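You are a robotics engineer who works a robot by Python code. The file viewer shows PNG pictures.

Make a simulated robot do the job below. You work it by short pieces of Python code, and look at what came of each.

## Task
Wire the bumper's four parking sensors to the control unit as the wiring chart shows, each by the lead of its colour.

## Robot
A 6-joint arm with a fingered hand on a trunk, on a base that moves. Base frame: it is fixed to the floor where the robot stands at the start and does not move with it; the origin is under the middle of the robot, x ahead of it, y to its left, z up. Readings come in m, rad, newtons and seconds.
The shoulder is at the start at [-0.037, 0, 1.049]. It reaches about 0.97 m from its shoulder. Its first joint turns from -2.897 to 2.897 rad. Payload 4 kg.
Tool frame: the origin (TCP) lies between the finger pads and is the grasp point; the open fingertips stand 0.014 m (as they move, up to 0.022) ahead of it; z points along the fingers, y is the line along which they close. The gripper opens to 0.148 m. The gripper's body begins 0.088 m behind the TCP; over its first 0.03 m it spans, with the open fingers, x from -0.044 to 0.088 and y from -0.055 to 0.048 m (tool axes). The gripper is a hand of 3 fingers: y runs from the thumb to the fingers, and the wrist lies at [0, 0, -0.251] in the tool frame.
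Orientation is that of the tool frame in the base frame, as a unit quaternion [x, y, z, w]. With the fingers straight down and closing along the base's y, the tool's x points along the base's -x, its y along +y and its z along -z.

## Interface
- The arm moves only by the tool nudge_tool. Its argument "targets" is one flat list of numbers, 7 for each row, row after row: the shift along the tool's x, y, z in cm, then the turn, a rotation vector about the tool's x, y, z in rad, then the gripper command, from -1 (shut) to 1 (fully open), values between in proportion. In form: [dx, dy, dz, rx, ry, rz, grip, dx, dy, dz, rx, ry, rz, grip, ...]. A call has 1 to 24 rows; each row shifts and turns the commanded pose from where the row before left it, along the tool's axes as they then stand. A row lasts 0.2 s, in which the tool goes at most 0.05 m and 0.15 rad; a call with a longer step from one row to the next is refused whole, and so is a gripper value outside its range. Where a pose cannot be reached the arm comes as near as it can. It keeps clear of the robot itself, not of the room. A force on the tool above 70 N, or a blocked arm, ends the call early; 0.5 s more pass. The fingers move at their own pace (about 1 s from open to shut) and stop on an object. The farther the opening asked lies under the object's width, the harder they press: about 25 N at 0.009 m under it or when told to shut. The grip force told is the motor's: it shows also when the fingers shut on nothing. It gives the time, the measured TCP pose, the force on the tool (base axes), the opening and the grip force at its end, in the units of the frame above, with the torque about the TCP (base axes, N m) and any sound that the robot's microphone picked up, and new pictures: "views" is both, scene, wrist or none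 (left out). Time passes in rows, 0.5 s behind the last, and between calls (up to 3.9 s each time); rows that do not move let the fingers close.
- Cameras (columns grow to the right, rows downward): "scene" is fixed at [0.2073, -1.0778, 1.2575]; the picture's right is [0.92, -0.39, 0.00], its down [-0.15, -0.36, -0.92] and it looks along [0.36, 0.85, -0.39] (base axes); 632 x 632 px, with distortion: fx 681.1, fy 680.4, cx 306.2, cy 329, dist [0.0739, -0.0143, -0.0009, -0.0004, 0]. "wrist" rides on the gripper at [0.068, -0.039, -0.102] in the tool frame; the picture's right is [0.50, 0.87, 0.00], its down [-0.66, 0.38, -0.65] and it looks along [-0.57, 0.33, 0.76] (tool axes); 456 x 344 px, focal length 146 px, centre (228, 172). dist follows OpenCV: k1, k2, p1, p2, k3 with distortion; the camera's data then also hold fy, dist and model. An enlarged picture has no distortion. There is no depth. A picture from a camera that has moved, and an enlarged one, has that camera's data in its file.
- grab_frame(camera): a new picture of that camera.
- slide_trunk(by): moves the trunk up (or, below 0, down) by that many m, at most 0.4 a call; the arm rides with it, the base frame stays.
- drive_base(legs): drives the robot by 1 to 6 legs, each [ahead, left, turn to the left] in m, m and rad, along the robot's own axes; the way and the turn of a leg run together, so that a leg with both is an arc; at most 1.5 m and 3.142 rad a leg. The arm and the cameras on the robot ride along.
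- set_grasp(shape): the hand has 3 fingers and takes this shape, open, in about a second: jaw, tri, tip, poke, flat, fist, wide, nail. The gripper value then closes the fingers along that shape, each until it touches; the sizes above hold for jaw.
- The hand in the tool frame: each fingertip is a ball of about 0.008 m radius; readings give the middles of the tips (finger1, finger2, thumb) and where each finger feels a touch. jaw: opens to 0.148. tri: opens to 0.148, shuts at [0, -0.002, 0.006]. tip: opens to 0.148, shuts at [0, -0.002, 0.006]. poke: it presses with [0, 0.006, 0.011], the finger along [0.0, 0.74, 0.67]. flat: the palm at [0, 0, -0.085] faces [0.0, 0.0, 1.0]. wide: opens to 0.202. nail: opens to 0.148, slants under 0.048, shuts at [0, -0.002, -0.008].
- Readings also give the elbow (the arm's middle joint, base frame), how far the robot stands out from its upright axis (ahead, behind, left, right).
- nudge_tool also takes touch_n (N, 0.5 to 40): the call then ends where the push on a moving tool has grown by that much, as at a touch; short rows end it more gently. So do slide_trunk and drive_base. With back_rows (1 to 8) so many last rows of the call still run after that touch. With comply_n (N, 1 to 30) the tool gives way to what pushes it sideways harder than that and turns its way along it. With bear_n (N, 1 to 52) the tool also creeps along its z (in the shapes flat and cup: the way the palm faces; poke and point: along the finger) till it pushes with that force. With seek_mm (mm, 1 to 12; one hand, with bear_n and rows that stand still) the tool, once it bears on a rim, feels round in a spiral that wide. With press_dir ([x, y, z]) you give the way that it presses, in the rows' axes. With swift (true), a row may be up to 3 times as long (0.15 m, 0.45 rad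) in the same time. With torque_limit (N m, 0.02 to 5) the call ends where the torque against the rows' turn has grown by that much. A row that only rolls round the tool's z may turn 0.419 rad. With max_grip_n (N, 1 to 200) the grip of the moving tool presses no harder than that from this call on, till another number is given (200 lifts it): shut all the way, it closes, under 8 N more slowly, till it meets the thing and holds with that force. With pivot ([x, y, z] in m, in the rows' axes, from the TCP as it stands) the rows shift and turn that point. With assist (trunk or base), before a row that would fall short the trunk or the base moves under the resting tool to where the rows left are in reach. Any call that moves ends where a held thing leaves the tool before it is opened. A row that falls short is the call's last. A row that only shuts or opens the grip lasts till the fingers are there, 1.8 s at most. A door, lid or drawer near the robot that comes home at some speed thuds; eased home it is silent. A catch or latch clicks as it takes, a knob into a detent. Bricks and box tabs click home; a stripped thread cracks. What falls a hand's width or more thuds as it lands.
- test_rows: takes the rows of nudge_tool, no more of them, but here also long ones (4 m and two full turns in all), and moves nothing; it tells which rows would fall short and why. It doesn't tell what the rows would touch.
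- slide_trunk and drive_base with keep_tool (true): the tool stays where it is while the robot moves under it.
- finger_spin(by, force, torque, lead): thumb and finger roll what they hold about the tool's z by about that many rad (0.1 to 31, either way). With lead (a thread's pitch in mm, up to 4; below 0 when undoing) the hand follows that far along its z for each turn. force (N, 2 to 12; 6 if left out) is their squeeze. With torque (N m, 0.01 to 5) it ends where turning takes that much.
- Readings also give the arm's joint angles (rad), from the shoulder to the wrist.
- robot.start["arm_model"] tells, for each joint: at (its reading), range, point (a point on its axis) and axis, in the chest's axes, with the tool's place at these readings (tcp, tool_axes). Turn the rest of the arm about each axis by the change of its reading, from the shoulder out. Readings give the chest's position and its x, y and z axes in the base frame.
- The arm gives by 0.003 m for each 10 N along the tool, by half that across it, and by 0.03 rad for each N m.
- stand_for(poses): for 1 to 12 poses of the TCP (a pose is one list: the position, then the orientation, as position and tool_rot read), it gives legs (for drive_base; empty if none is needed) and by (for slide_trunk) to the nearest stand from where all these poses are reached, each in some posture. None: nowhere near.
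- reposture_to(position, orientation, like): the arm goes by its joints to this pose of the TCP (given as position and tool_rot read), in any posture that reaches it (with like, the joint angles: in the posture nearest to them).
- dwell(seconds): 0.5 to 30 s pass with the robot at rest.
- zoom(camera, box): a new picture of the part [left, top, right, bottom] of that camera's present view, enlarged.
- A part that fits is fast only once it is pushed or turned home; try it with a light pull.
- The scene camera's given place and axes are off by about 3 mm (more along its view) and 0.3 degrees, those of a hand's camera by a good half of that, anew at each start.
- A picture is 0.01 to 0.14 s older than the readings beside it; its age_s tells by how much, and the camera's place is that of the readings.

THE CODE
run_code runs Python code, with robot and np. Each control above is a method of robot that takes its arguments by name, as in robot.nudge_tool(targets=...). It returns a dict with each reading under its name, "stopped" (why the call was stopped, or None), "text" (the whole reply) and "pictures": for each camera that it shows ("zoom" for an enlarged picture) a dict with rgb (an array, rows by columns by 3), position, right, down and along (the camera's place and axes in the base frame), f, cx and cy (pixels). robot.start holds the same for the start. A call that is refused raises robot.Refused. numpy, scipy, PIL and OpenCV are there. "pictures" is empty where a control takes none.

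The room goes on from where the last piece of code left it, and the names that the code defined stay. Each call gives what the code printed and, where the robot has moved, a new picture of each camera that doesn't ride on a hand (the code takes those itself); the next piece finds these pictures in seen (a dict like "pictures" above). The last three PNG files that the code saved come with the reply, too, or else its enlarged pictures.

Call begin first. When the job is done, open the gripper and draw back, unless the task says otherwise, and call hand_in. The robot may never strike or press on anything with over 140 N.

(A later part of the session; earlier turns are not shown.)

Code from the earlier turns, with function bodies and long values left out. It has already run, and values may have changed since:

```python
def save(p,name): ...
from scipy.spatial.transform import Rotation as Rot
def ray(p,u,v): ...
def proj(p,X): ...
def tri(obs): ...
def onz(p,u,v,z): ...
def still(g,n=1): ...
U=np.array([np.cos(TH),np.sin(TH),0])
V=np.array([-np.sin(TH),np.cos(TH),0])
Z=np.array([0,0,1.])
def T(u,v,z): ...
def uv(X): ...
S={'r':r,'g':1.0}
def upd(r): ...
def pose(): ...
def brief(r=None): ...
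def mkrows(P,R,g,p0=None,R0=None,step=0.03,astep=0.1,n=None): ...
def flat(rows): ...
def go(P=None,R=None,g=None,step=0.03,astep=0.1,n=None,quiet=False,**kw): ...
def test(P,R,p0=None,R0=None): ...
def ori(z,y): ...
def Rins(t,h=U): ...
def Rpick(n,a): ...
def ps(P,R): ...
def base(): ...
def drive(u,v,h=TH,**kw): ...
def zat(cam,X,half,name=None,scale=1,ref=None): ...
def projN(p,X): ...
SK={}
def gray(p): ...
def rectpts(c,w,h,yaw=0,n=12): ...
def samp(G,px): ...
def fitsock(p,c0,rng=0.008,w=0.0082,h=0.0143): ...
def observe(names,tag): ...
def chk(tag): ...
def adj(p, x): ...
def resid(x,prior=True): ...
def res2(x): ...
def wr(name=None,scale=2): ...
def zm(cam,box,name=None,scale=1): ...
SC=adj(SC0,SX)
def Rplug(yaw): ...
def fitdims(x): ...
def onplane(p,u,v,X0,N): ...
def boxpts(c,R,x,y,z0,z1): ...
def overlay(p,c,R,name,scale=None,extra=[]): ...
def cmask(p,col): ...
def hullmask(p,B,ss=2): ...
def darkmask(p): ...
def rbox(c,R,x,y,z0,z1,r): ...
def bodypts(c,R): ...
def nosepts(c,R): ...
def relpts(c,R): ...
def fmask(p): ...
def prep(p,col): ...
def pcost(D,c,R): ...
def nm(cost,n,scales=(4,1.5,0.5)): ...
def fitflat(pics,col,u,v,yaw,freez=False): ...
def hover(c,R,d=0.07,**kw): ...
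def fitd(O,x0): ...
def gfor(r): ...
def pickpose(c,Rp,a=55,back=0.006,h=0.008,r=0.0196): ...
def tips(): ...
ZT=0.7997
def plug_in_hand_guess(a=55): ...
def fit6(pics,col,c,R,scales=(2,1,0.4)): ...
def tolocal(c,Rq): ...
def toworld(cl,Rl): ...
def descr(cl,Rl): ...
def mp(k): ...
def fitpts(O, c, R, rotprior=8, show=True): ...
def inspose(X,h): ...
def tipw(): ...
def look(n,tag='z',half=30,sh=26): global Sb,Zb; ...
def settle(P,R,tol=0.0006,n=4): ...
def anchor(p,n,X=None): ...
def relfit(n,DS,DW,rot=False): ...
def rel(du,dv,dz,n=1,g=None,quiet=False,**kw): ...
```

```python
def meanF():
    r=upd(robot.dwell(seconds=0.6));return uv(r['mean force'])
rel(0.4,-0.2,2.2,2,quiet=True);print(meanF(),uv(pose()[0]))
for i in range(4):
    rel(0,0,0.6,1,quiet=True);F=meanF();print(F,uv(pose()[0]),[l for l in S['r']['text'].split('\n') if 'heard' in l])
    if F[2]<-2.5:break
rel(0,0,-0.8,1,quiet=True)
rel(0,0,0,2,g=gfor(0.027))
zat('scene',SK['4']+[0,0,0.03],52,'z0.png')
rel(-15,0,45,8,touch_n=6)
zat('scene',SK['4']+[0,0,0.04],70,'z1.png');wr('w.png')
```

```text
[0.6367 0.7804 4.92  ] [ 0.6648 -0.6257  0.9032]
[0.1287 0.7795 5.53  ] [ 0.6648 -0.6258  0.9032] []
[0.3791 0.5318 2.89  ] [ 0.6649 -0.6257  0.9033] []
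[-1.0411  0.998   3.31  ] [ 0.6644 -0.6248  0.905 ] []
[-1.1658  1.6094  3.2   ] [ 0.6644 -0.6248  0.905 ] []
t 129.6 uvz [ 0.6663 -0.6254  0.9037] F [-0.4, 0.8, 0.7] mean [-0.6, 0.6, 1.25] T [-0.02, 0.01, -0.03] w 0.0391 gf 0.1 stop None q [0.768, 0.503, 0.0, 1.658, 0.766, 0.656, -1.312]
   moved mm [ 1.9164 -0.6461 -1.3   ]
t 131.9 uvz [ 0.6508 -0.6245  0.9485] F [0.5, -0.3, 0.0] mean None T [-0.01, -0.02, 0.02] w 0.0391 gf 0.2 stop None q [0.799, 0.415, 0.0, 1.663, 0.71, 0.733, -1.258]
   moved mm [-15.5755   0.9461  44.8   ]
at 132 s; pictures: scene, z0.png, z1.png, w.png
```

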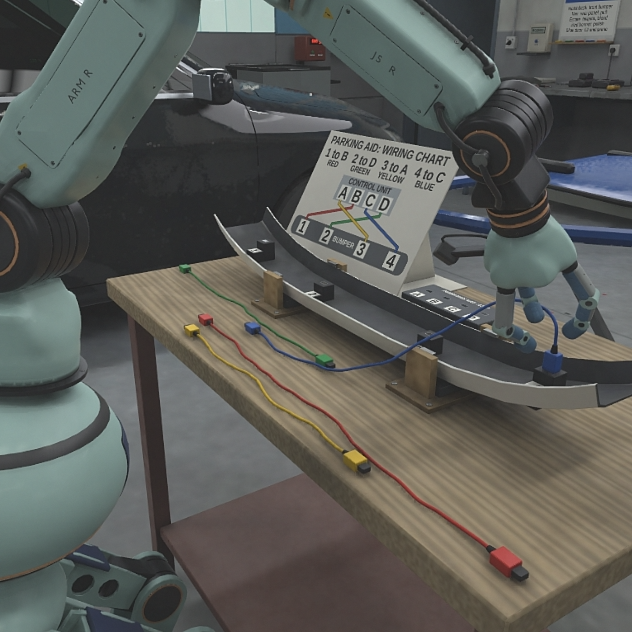

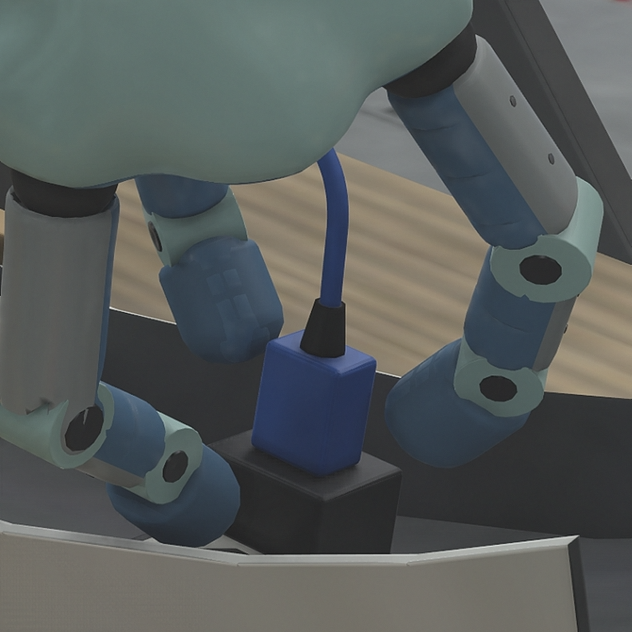

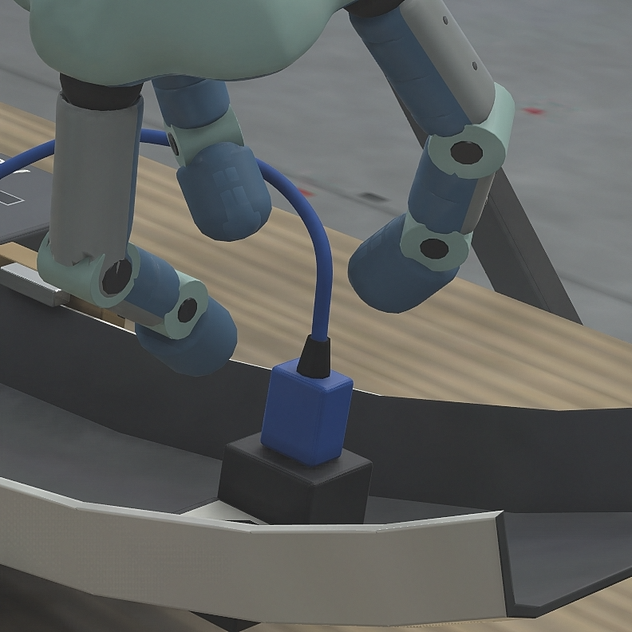

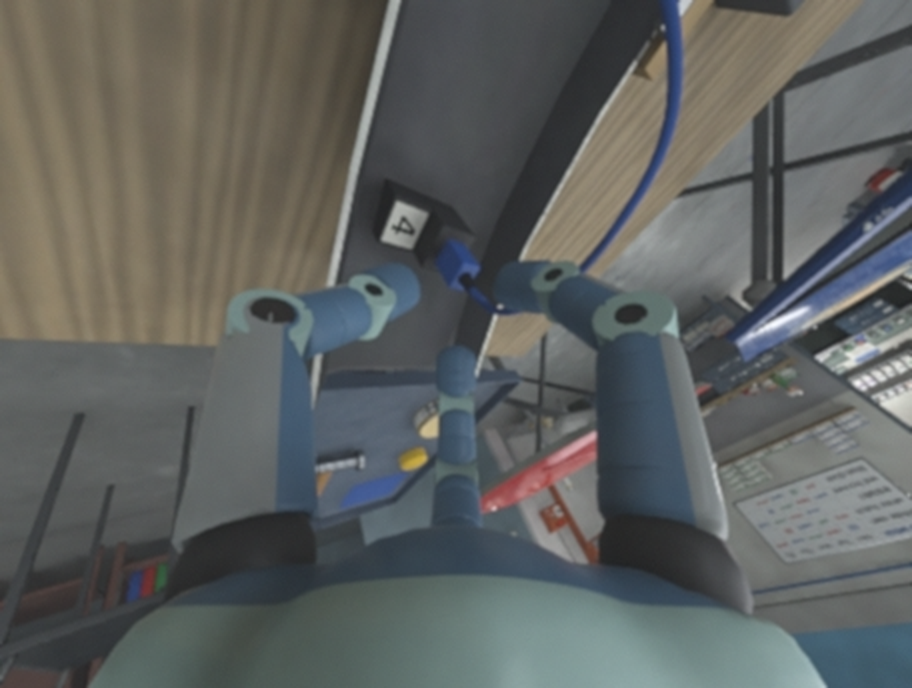

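```python
rel(-35,0,60,8,touch_n=6)
go(T(0.52,-0.30,1.03),Rins(0),g=0.6,quiet=True)
Wq=wr('w.png');Sq=zm('scene',[150,200,450,500],'z0.png');Sq2=zm('scene',[380,230,632,482],'z1.png')
```

```text
t 135.1 uvz [ 0.6147 -0.6261  1.0103] F [0.0, -1.2, -0.6] mean None T [-0.01, 0.01, 0.01] w 0.0391 gf 0.1 stop None q [0.867, 0.293, 0.0, 1.688, 0.663, 0.848, -1.236]
   moved mm [-36.0399  -1.6047  61.8   ]
at 138 s; pictures: scene, w.png, z0.png, z1.png
```

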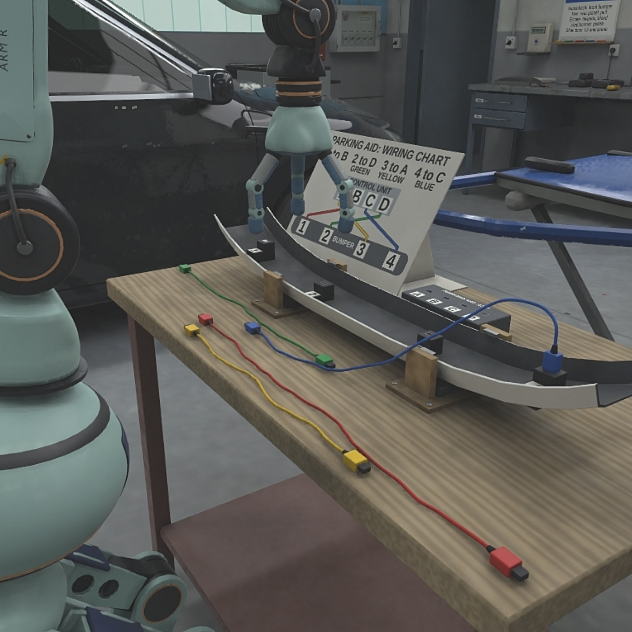

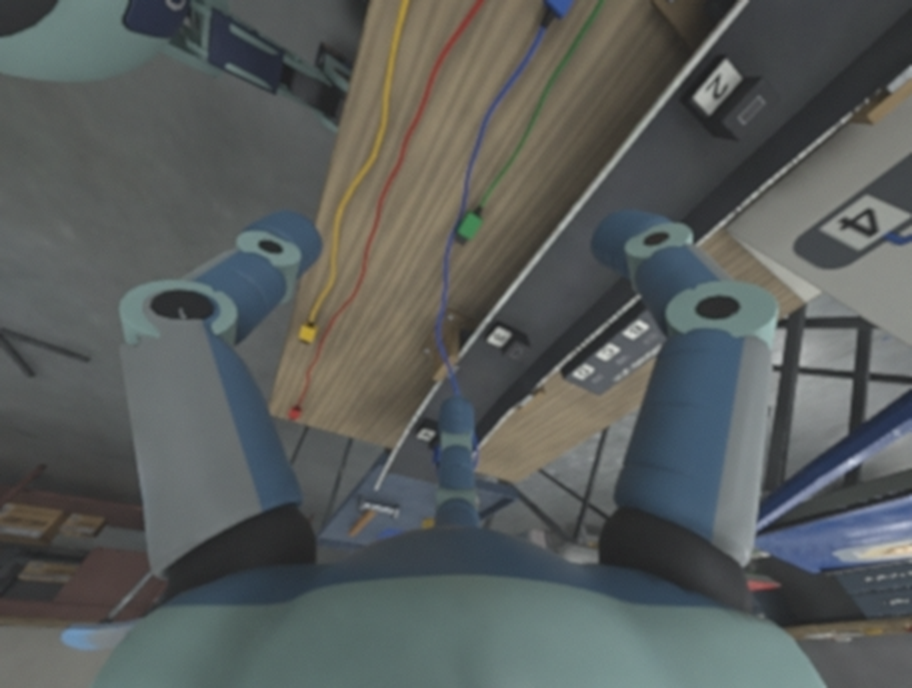

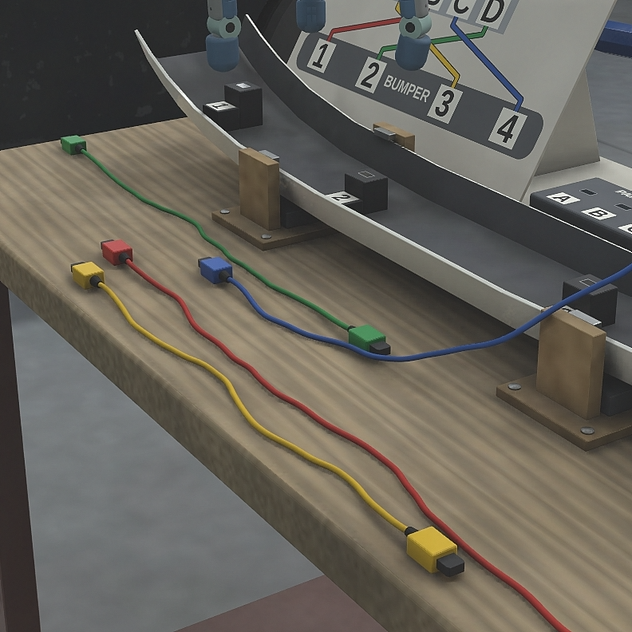

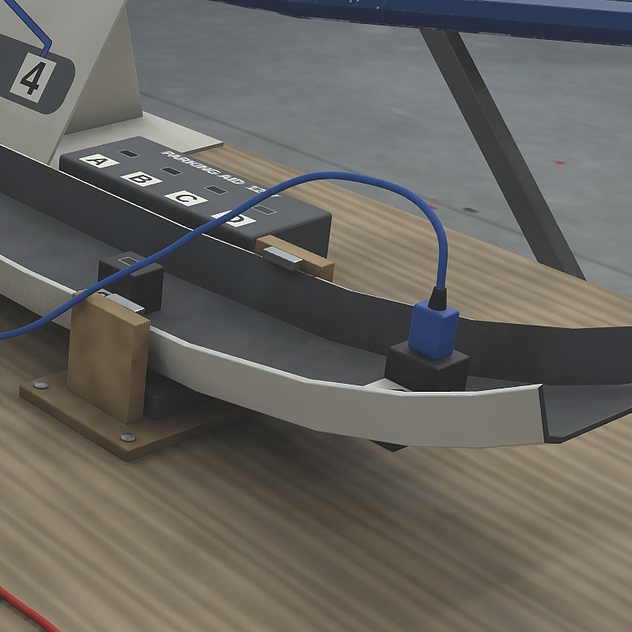

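```python
def nvec(yaw): return np.cos(yaw)*U+np.sin(yaw)*V
def yawof(Rq): n=uv(Rq.apply([0,0,1]));return np.arctan2(n[1],n[0])
def survey(col,u,v,yawd,d=0.085,a=40):
    c0=T(u,v,ZT+0.006);R=Rpick(nvec(np.radians(yawd)),a)
    r=hover(c0,R,d,g=-0.3,quiet=True);brief()
    ref=wr('w.png');Zq=zat('wrist',c0,38,ref=ref)
    c,Rq=fitflat([Zq],col,u,v,np.radians(yawd));overlay(Zq,c,Rq,'z0.png');return c,Rq,Zq
print(test(T(0.5,-0.2,0.95),Rpick(V,40)));
go(T(0.5,-0.2,0.98),Rpick(V,20),g=-0.3,quiet=True)
cp,Rq,Zq=survey('blue',0.529,-0.142,90)
print(test(*pickpose(cp,Rq)))
```

```text
every row is in reach
fingertips at the last pose, as now bent (base frame): [[0.587, -0.119, 0.922], [0.473, -0.14, 0.923], [0.516, -0.054, 0.988]]
t 143.1 uvz [ 0.5678 -0.1835  0.8708] F [-1.1, -0.2, 0.6] mean None T [0.02, 0.0, -0.04] w 0.0533 gf 0.1 stop None q [0.197, 0.351, 0.0, 2.14, 0.958, 0.923, 0.583]
blue [ 0.5232 -0.1475  0.8057] yaw 90.0 cost -1.439
every row is in reach
fingertips at the last pose, as now bent (base frame): [[0.571, -0.058, 0.802], [0.514, -0.068, 0.802], [0.538, -0.035, 0.844]]
at 143 s; pictures: scene, w.png, z0.png
```

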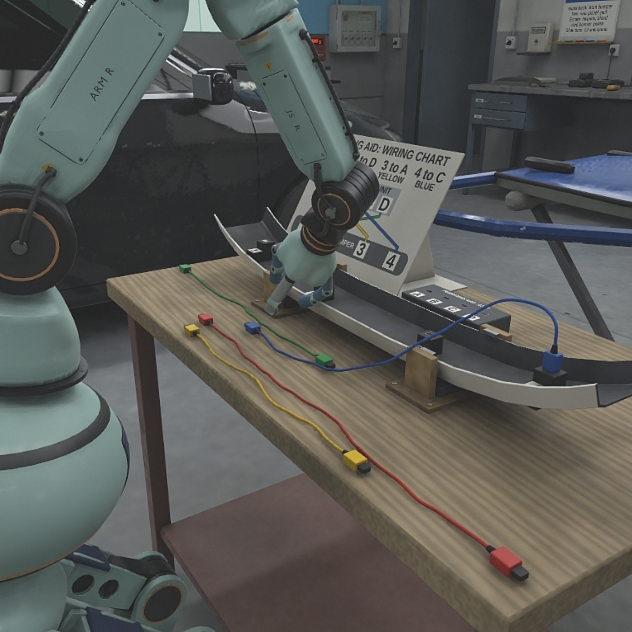

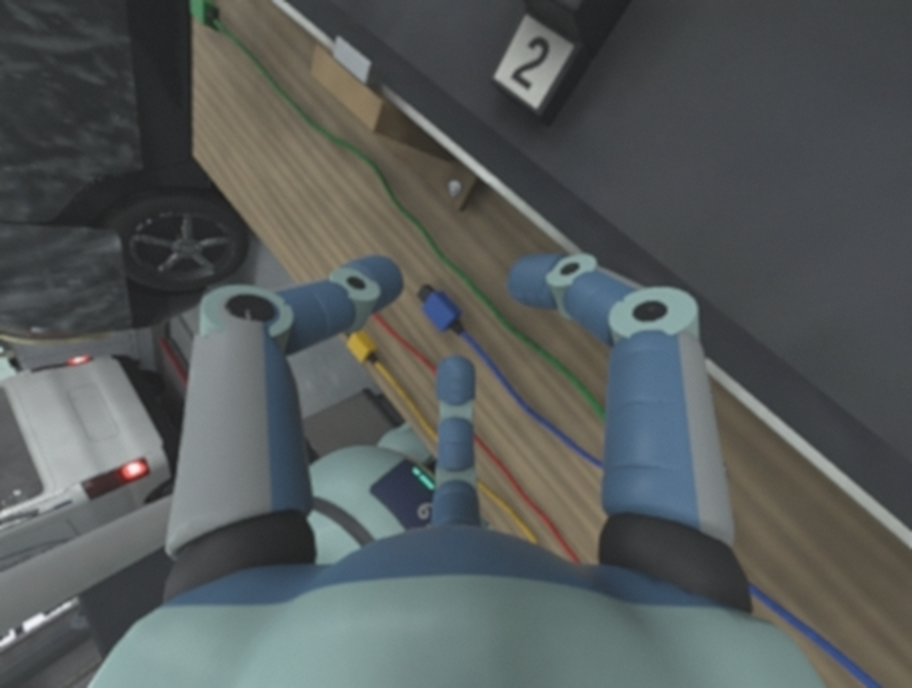

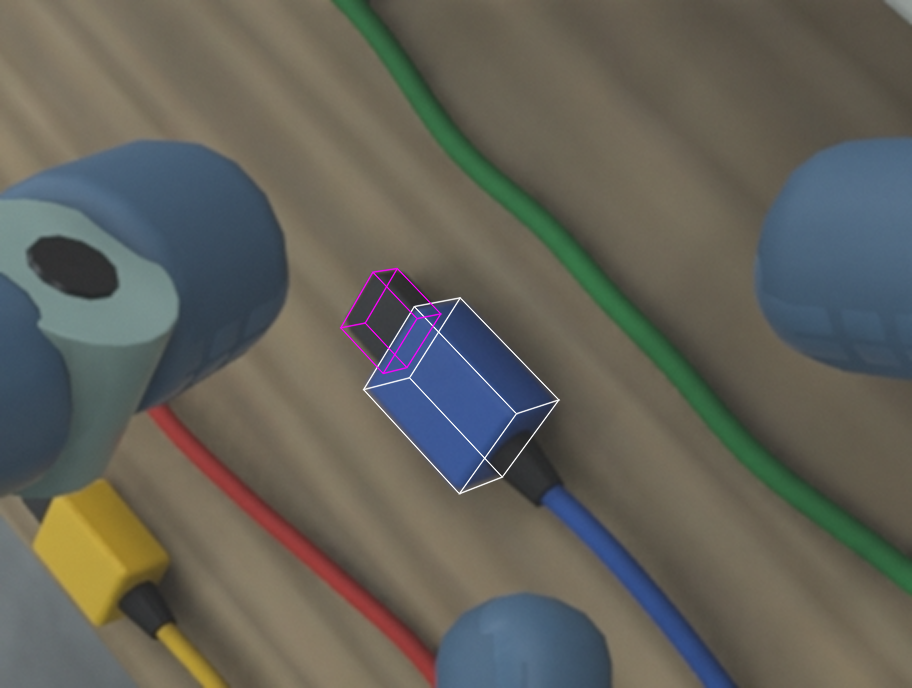

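```python
def touches():
    for l in S['r']['text'].split('\n'):
        if l.startswith('touch:'): return l
def approach(col,cp,Rq,a=55,back=0.0065):
    Pp,Rr=pickpose(cp,Rq,a=a,back=back,h=0.009,r=0.021)
    go(Pp+[0,0,0.05],Rr,g=gfor(0.023),step=0.02,quiet=True)
    go(Pp+[0,0,0.017],Rr,step=0.008,quiet=True,touch_n=4)
    Zq=zat('wrist',cp,40);c,R2=fitflat([Zq],col,*uv(cp)[:2],yawof(Rq))
    c=(c*2+cp)/3;R2=Rplug(yawof(Rq)+0.5*((yawof(R2)-yawof(Rq)+np.pi)%(2*np.pi)-np.pi))
    Pp,Rr=pickpose(c,R2,a=a,back=back,h=0.009,r=0.021)
    go(Pp+[0,0,0.008],Rr,quiet=True,step=0.005)
    go(Pp+[0,0,-0.006],Rr,step=0.001,touch_n=3,quiet=True)
    print([uv(t) for t in tips()])
    Zq=zat('wrist',c,40);c2,R3=fitflat([Zq],col,*uv(c)[:2],yawof(R2))
    overlay(Zq,c2,R3,'z0.png',extra=tips())
    Sq=zat('scene',c,45,'z1.png')
    tp=tips();mid=(tp[0]+tp[1])/2;l=R3.inv().apply(mid-c2);print('pinch mid in plug frame mm (x, down, nose)',l*1000)
    return c2,R3
cp2,Rq2=approach('blue',cp,Rq,a=54)
```

```text
blue [ 0.5243 -0.1485  0.8057] yaw 88.5 cost -0.754
t 149.4 uvz [ 0.5234 -0.1547  0.8221] F [-0.4, -0.6, 1.6] mean None T [0.0, -0.01, -0.01] w 0.0293 gf 0.1 stop stopped in row 11: the force on the tool changed by as much as was asked; the commanded pose now lies on the row's line, as far along as the tool got q [0.246, 0.55, 0.0, 2.258, 1.246, 1.028, 0.166]
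   > stopped in row 11: the force on the tool changed by as much as was asked; the commanded pose now lies on the row's line, as far along as the tool got
   err mm [-0.2648 -1.4189  7.3786] deg 0.15
[array([ 0.5434, -0.1565,  0.8105]), array([ 0.5036, -0.1565,  0.8098]), array([ 0.5236, -0.1364,  0.837 ])]
blue [ 0.5237 -0.1465  0.8057] yaw 88.5 cost -1.134
pinch mid in plug frame mm (x, down, nose) [ -0.0031  -4.4394 -10.0404]
at 149 s; pictures: scene, z0.png, z1.png
```

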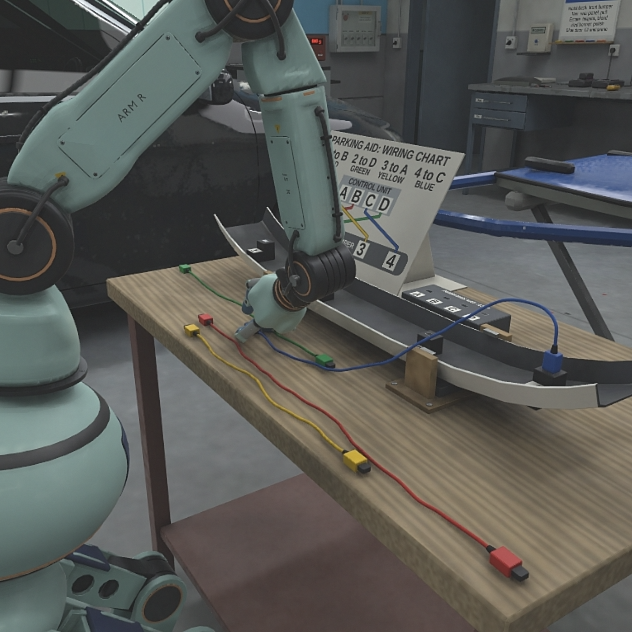

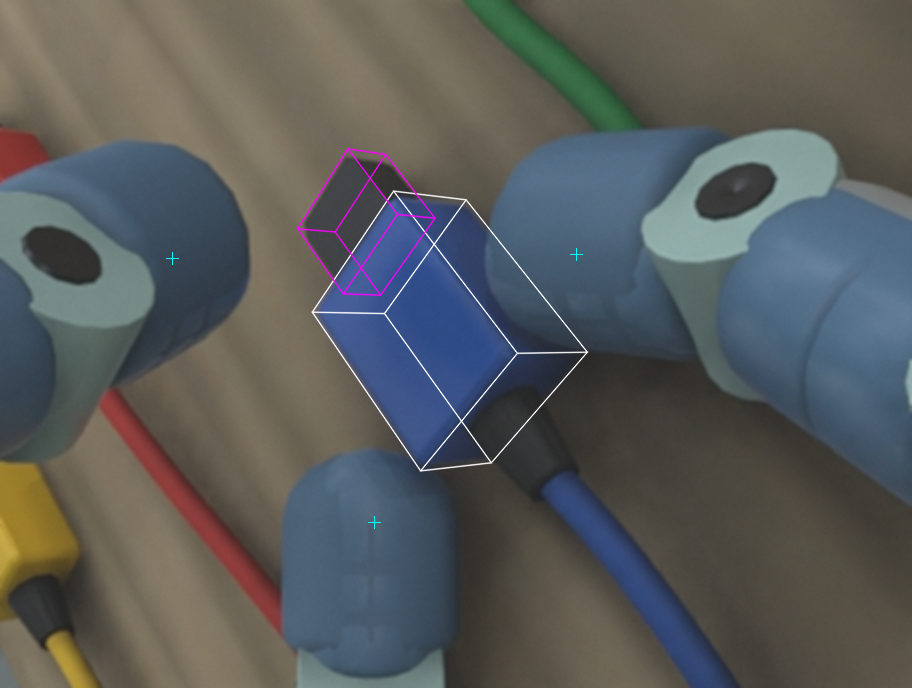

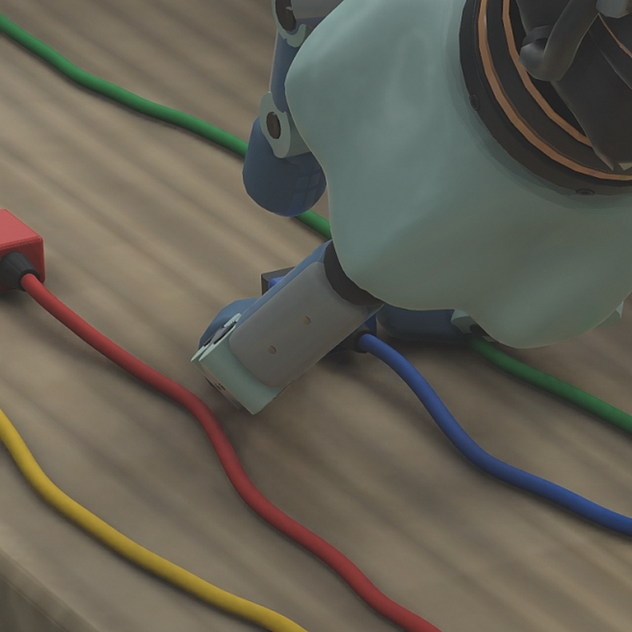

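```python
Pp,Rr=pickpose(cp2,Rq2,a=50,back=0.006,h=0.009,r=0.02)
go(Pp+[0,0,0.004],Rr,quiet=True,step=0.003,astep=0.03)
rel(0,0,0,2,g=gfor(0.0195))
print(S['r']['fingertips'])
rel(0,0,-9,10,touch_n=4)
print([uv(t) for t in tips()])
def checkpinch(col,c,Rq):
    Zq=zat('wrist',c,40);c2,R3=fitflat([Zq],col,*uv(c)[:2],yawof(Rq))
    overlay(Zq,c2,R3,'z0.png',extra=tips())
    tp=tips();mid=(tp[0]+tp[1])/2;l=R3.inv().apply(mid-c2);print('pinch mid in plug frame mm (x, down, nose)',l*1000);return c2,R3
cp3,Rq3=checkpinch('blue',cp2,Rq2)
```

```text
t 151.8 uvz [ 0.5243 -0.1492  0.8233] F [-0.1, -0.6, -0.7] mean [0.06, -0.05, -0.06] T [0.02, 0.04, 0.01] w 0.0241 gf 0.1 stop None q [0.206, 0.496, 0.0, 2.285, 1.26, 0.953, 0.208]
   moved mm [ 0.0809 -0.116  -0.1   ]
[[0.0174, 0.0109, 0.0066], [-0.0184, 0.0113, 0.0073], [-0.0005, -0.0198, 0.0058]]
t 153.9 uvz [ 0.5229 -0.149   0.819 ] F [0.8, -0.2, 3.0] mean None T [-0.02, 0.0, -0.02] w 0.0235 gf 0.0 stop stopped in row 8: the force on the tool changed by as much as was asked; the commanded pose now lies on the row's line, as far along as the tool got q [0.208, 0.508, 0.0, 2.285, 1.269, 0.949, 0.194]
   > touch: [[0.015, 0.013, 0.0085], [-0.0173, 0.0145, 0.0102], -]
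   > stopped in row 8: the force on the tool changed by as much as was asked; the commanded pose now lies on the row's line, as far along as the tool got
   moved mm [-1.3958  0.1471 -4.3   ]
[array([ 0.5399, -0.1509,  0.8084]), array([ 0.5072, -0.1492,  0.808 ]), array([ 0.5228, -0.1318,  0.8304])]
blue [ 0.5233 -0.1429  0.8057] yaw 89.3 cost -1.216
pinch mid in plug frame mm (x, down, nose) [ 0.3599 -2.4969 -7.1946]
at 154 s; pictures: scene, z0.png
```

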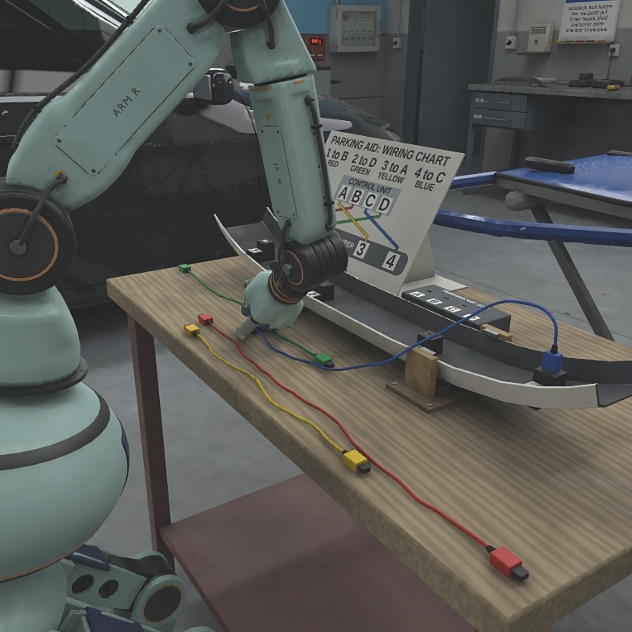

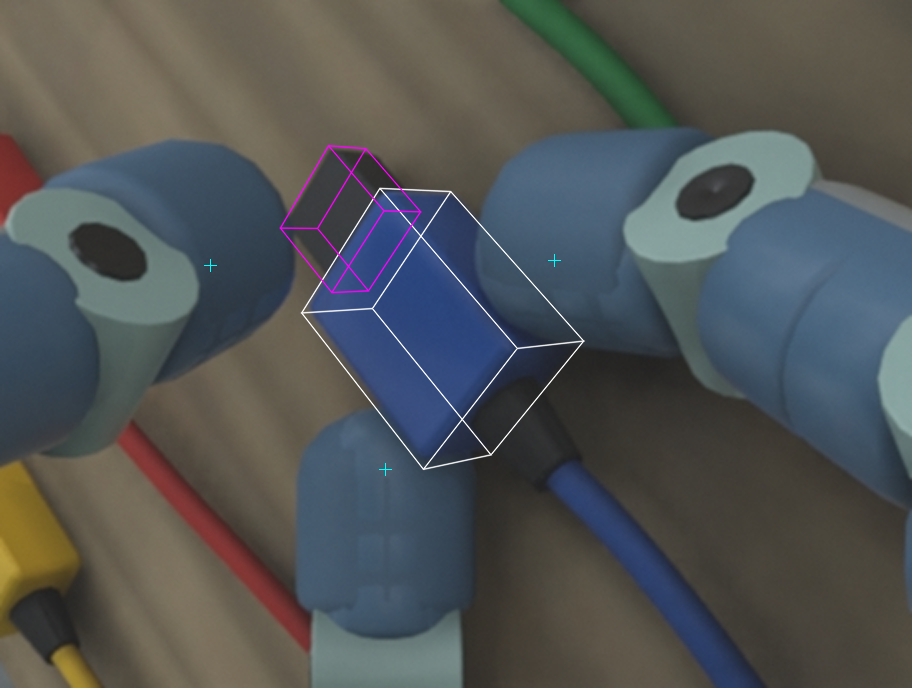

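```python
rel(0,0,0,3,g=-1);print(S['r']['fingertips'])
rel(0,0,40,8);print(S['r']['fingertips'])
cl,Rl=plug_in_hand_guess(60);c,Rq=toworld(cl,Rl)
Zb=zat('wrist',c,32);overlay(Zb,c,Rq,'z0.png');zat('scene',c,45,'z1.png')
for t in (25,35):
    print(t,test(SK['C']+[-0.02,0,0.04],Rins(t)))
```

```text
t 156.2 uvz [ 0.5228 -0.1492  0.8185] F [-0.8, -0.8, 1.9] mean [0.14, -0.08, 2.1] T [0.03, 0.0, -0.01] w 0.0067 gf 11.3 stop None q [0.209, 0.51, 0.0, 2.285, 1.267, 0.951, 0.192]
   > touch: [[0.0088, 0.0075, 0.0049], [-0.0088, 0.0064, 0.006], [0.0003, 0.0012, 0.0082]]
   moved mm [-0.0351 -0.1969 -0.5   ]
[[0.0144, 0.007, 0.0046], [-0.0146, 0.0076, 0.0059], [-0.0004, -0.0033, 0.0045]]
t 158.2 uvz [ 0.5223 -0.1469  0.86  ] F [-1.0, 0.9, -0.4] mean None T [0.0, -0.02, 0.01] w 0.0061 gf 25.8 stop None q [0.209, 0.391, 0.0, 2.306, 1.204, 0.983, 0.305]
   > touch: [[0.009, 0.0059, 0.0059], [-0.0083, 0.0069, 0.0052], [0.0007, 0.0046, 0.0063]]
   moved mm [-0.5002  2.3237 41.5   ]
[[0.0141, 0.0058, 0.0054], [-0.0142, 0.0067, 0.0053], [0.0003, -0.0009, 0.0025]]
25 every row is in reach
fingertips at the last pose, as now bent (base frame): [[0.843, -0.197, 0.894], [0.848, -0.224, 0.895], [0.839, -0.211, 0.893]]
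35 every row is in reach
fingertips at the last pose, as now bent (base frame): [[0.843, -0.196, 0.896], [0.849, -0.224, 0.896], [0.839, -0.211, 0.894]]
at 158 s; pictures: scene, z0.png, z1.png
```

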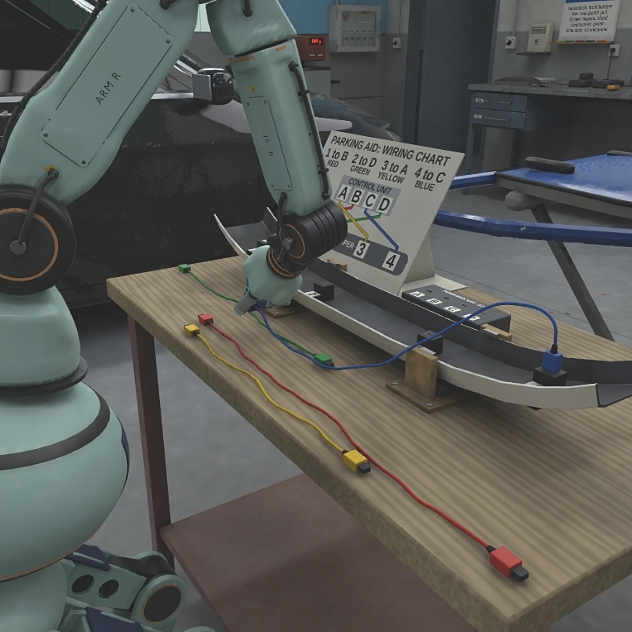

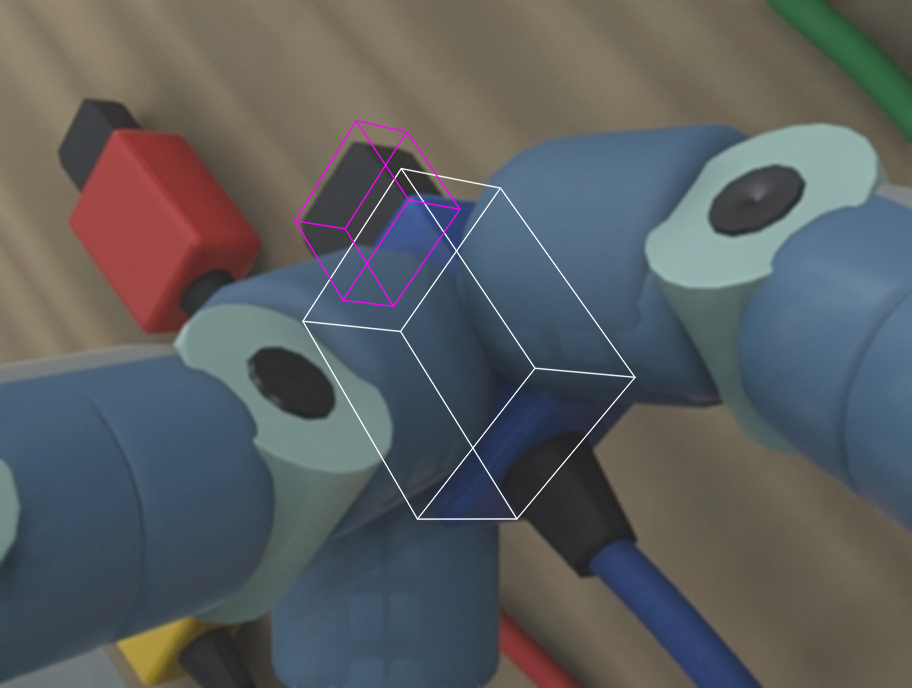

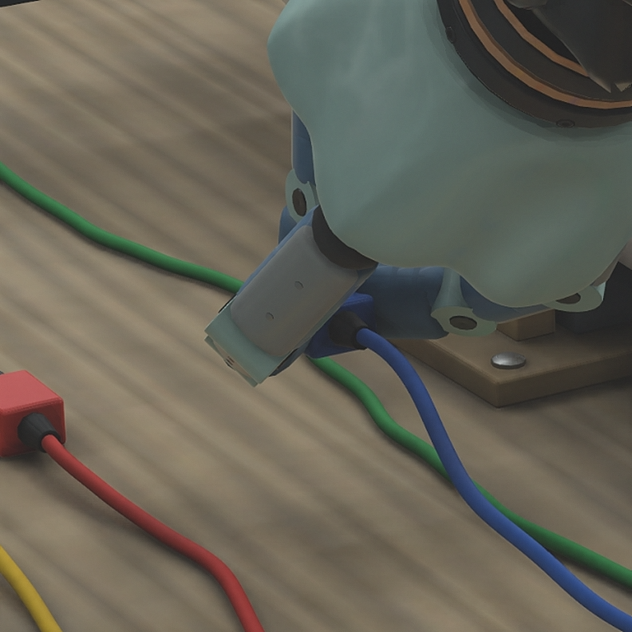

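```python
go(T(0.55,-0.22,0.96),Rpick(V,35),step=0.02,quiet=True)
go(T(0.65,-0.27,1.04),Rot.from_rotvec([0,0,-0.8])*Rins(10),step=0.02,astep=0.08,quiet=True)
go(T(0.80,-0.34,1.04),Rins(28),step=0.02,astep=0.08);print(S['r']['fingertips'])
wr('w.png');zm('scene',[330,170,632,472],'z0.png')
```

```text
t 166.1 uvz [ 0.7997 -0.3428  1.04  ] F [0.3, -0.8, -0.4] mean None T [0.01, 0.05, 0.0] w 0.0053 gf 25.1 stop None q [0.159, 0.269, 0.0, 1.552, 0.159, 0.667, -0.264]
   > touch: [[0.0091, 0.0054, 0.0051], [-0.0088, 0.0064, 0.0056], [-0.0002, 0.0053, 0.0062]]
   err mm [ 0.1728 -2.8623  0.    ] deg 0.53
[[0.0141, 0.0058, 0.0054], [-0.0133, 0.0055, 0.0053], [0.0, 0.0002, 0.0028]]
at 166 s; pictures: scene, w.png, z0.png
```

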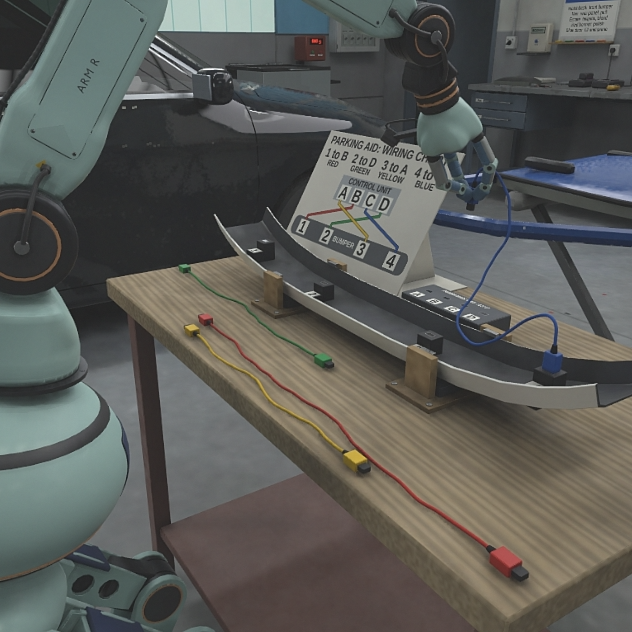

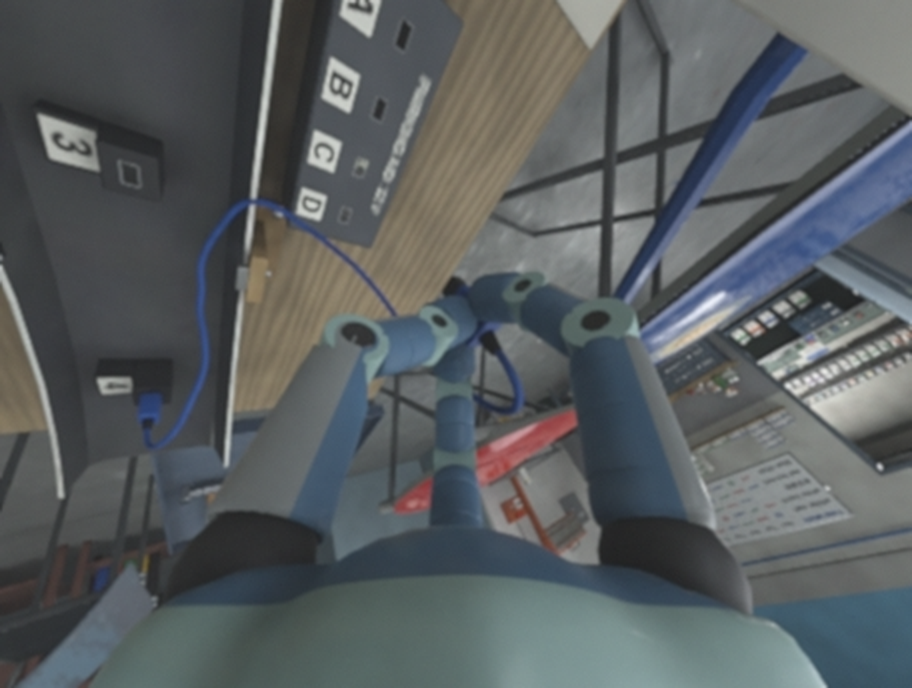

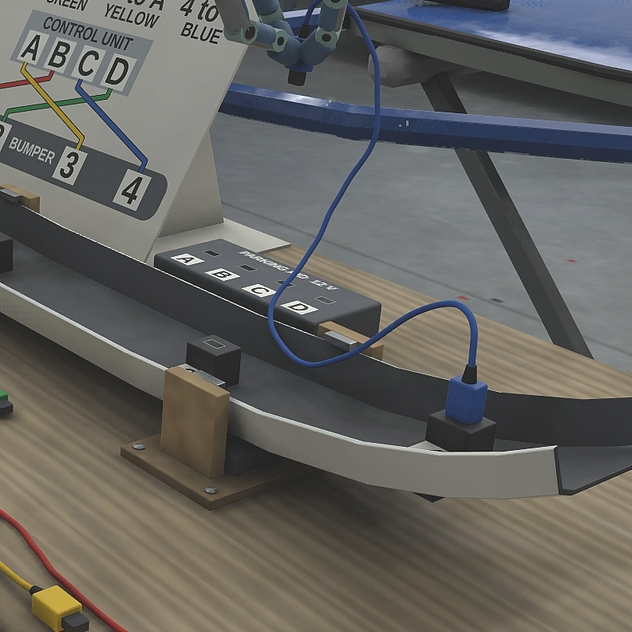

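```python
print(test(T(0.92,-0.48,1.04),Rins(35)))
go(T(0.92,-0.48,1.06),Rins(35),step=0.02,quiet=True)
go(T(0.91,-0.50,0.95),Rins(35),step=0.02,quiet=True)
zm('scene',[330,170,632,472],'z1.png')
go(T(0.81,-0.36,0.95),Rins(28),step=0.02);print(S['r']['fingertips'])
wr('w.png');zm('scene',[330,170,632,472],'z0.png')
```

```text
every row is in reach
fingertips at the last pose, as now bent (base frame): [[0.997, -0.294, 1.038], [1.002, -0.321, 1.038], [0.995, -0.308, 1.037]]
t 168.7 uvz [ 0.9239 -0.4791  1.0582] F [0.0, 0.3, 0.5] mean None T [0.01, -0.01, 0.02] w 0.0 gf 24.9 stop stopped in row 10: the held thing left the tool; the commanded pose is now the measured one q [0.356, 0.681, 0.0, 0.838, 0.335, 0.899, -0.483]
   > heard: thud
   > stopped in row 10: the held thing left the tool; the commanded pose is now the measured one
   err mm [ 3.681   1.5241 -1.8   ] deg 0.36
t 173.1 uvz [ 0.809  -0.36    0.9509] F [-0.1, 1.0, -0.4] mean None T [-0.02, 0.02, 0.0] w 0.0 gf 24.8 stop None q [0.183, 0.393, 0.0, 1.62, 0.251, 0.482, -0.374]
   err mm [-0.9796 -0.1259  0.9   ] deg 0.5
[[0.0041, -0.0008, 0.0025], [-0.0035, -0.009, 0.0005], [-0.0008, 0.0141, -0.0067]]
at 174 s; pictures: scene, z1.png, w.png, z0.png
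```

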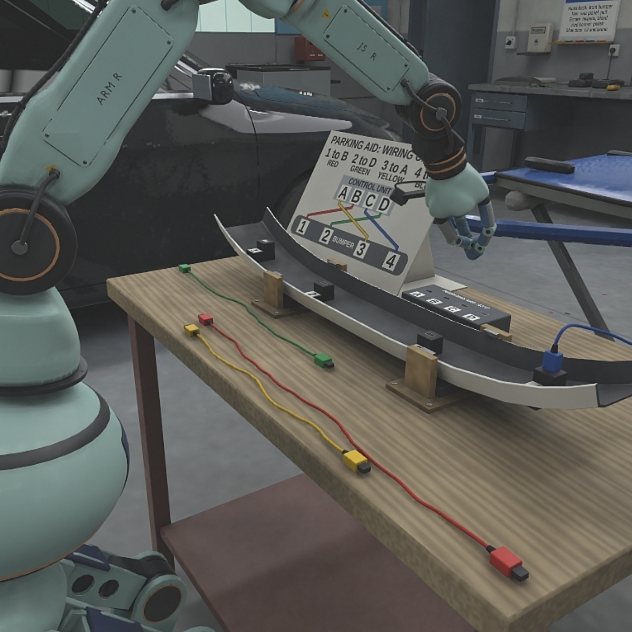

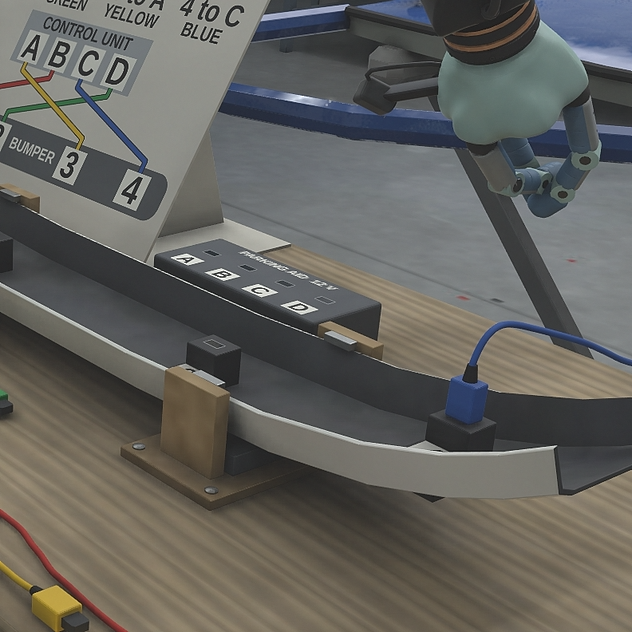

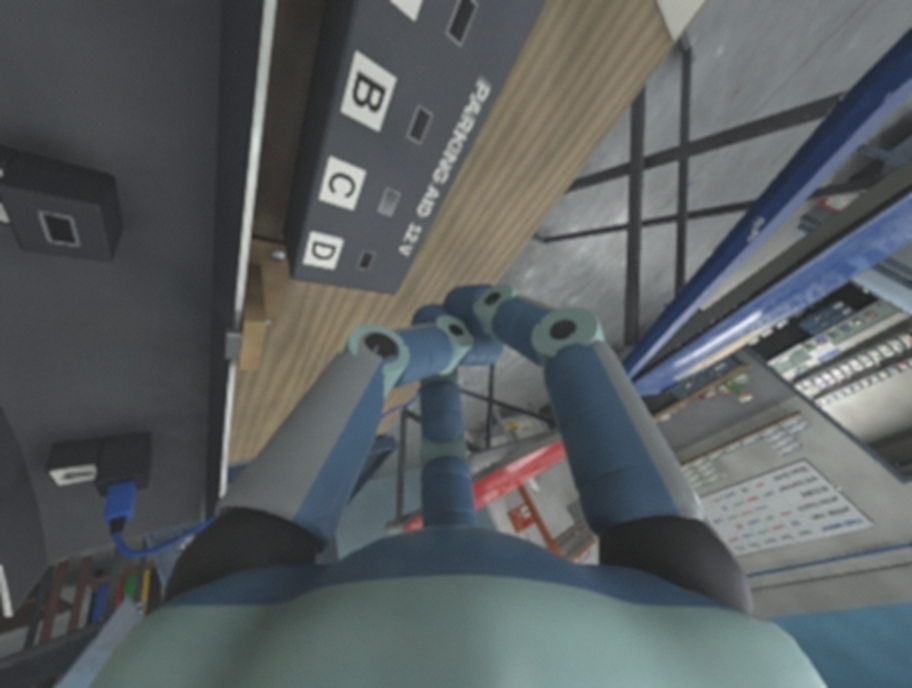

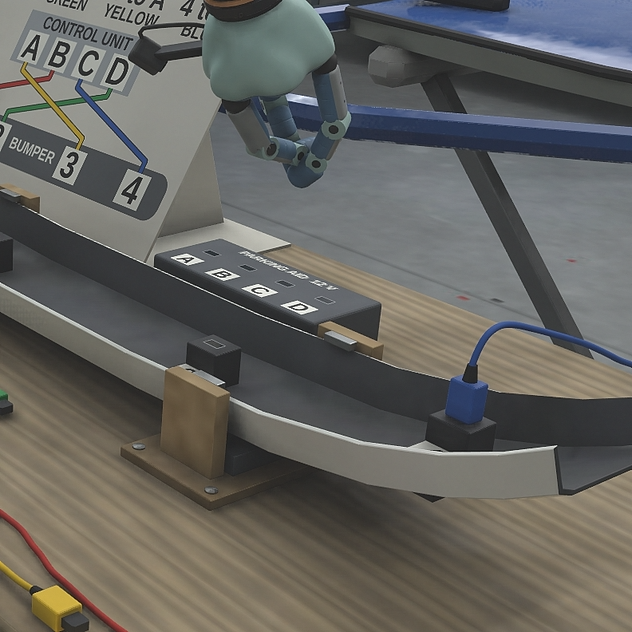

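```python
go(T(0.76,-0.48,1.08),Rins(20),g=0.8,quiet=True)
go(T(0.80,-0.56,1.08),Rot.from_rotvec([0,0,0.6])*Rins(15),quiet=True);brief()
Wf=wr('w.png')
```

```text
t 180.1 uvz [ 0.8014 -0.556   1.0794] F [0.0, 0.1, -0.1] mean None T [-0.04, -0.05, 0.02] w 0.1336 gf 0.2 stop None q [0.552, 0.915, 0.0, 0.239, 0.339, 1.707, -1.066]
   > out of reach, approached as far as the arm can: row 6 (row 6: the arm is stretched; short by 0.004 m and 0.017 rad)
at 180 s; pictures: scene, w.png
```

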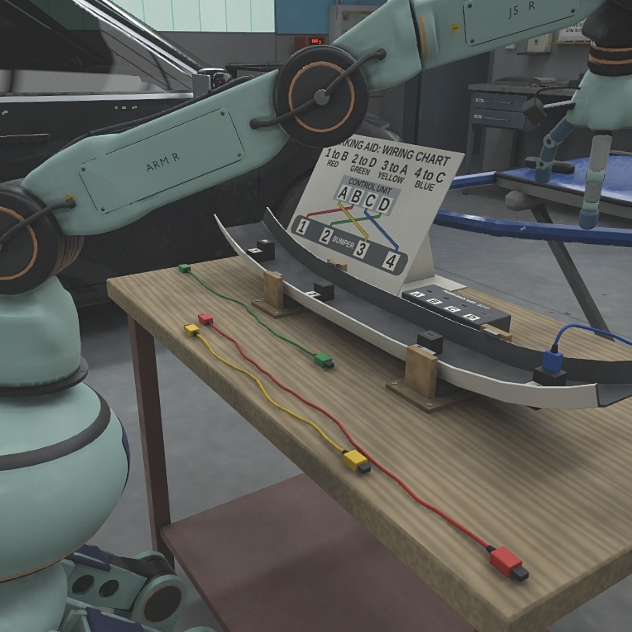

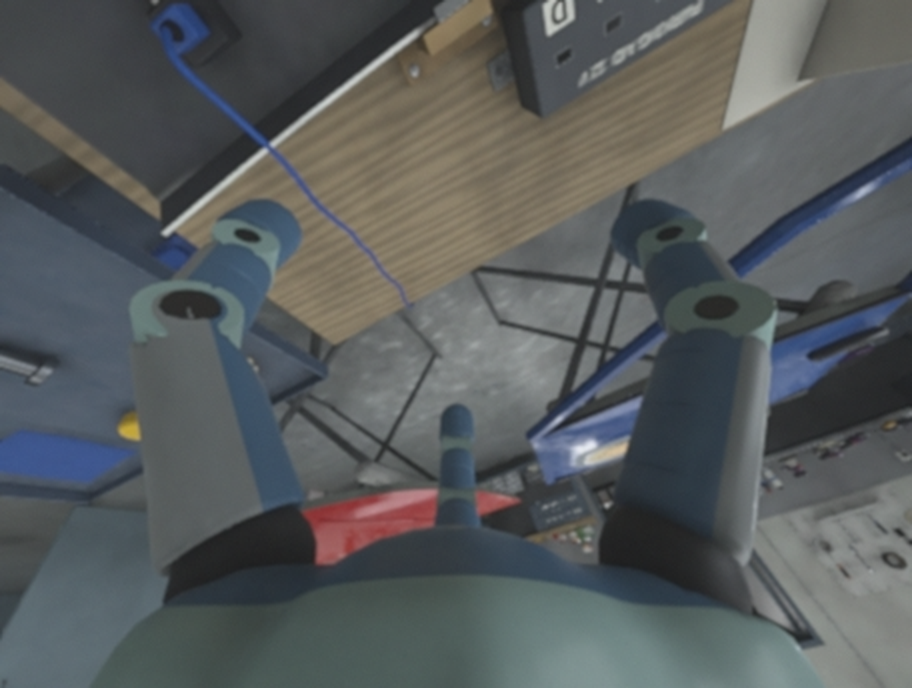

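```python
o,d=ray(SC,128,468);b=base();B=np.array([b[0],b[1],0])
t=((B-o)[:2]@d[:2])/(d[:2]@d[:2]);X=o+t*d;print('belly silhouette',uv(X),'base',uv(B),np.linalg.norm((X-B)[:2]))
print('far edge',uv(onz(Wf,408/2,305/2,ZT)),uv(onz(Wf,335/2,343/2,ZT)),uv(onz(Wf,725/2,130/2,ZT)))
print('front edge',uv(onz(SC,300,448,ZT)),uv(onz(SC,507,617,ZT)),uv(onz(SC,108,281,ZT)))
go(T(0.66,-0.40,1.08),Rins(25),quiet=True)
for t in (25,35,45):
    Rg=ori(-np.cos(np.radians(t))*Z+np.sin(np.radians(t))*U,-V)
    print(t,robot.stand_for(poses=[ps(T(0.97,-0.66,0.82),Rg),ps(T(0.9,-0.63,1.1),Rg)])['text'])
```

```text
belly silhouette [ 0.2505 -0.2794  0.7045] base [ 0.1986 -0.2644  0.    ] 0.05405593349957901
far edge [ 0.9957 -0.6652  0.7997] [ 0.9922 -0.8093  0.7997] [ 0.9932 -0.181   0.7997]
front edge [ 0.3994 -0.4919  0.7997] [ 0.4082 -0.8074  0.7997] [0.405  0.2437 0.7997]
25 legs: [[0.075, -0.225, 0.0]]
by: 0.1
35 legs: [[0.075, -0.225, 0.0]]
by: 0.1
45 legs: [[0.075, -0.225, 0.0]]
by: 0.0
at 182 s; pictures: scene
```

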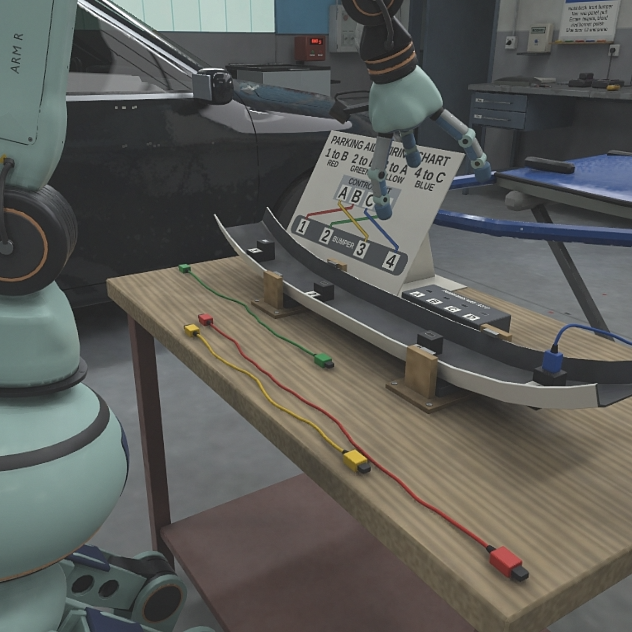

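```python
drive(0.27,-0.50)
def Rcab(t): t=np.radians(t);return ori(-np.cos(t)*Z+np.sin(t)*U,-V)
go(T(0.85,-0.60,1.03),Rins(25),g=0.6,quiet=True);Wc1=wr('w0.png')
go(T(0.90,-0.68,0.97),Rcab(30),quiet=True);brief();Wc2=wr('w1.png')
```

```text
t 185.4 uvz [ 0.7341 -0.6359  1.0833] F [0.3, -0.4, 0.4] mean None T [0.0, 0.01, 0.02] w 0.1336 gf 0.1 stop None q [0.379, -0.044, 0.0, 1.859, 0.318, 0.773, -0.55]
base [ 0.2696 -0.5013] 9.91216985576324
t 190.4 uvz [ 0.8981 -0.6797  0.971 ] F [-0.5, 0.3, 0.2] mean None T [-0.01, -0.01, -0.02] w 0.1156 gf 0.0 stop None q [0.34, 0.456, 0.0, 1.473, 0.419, 0.571, 0.953]
at 190 s; pictures: scene, w0.png, w1.png
```

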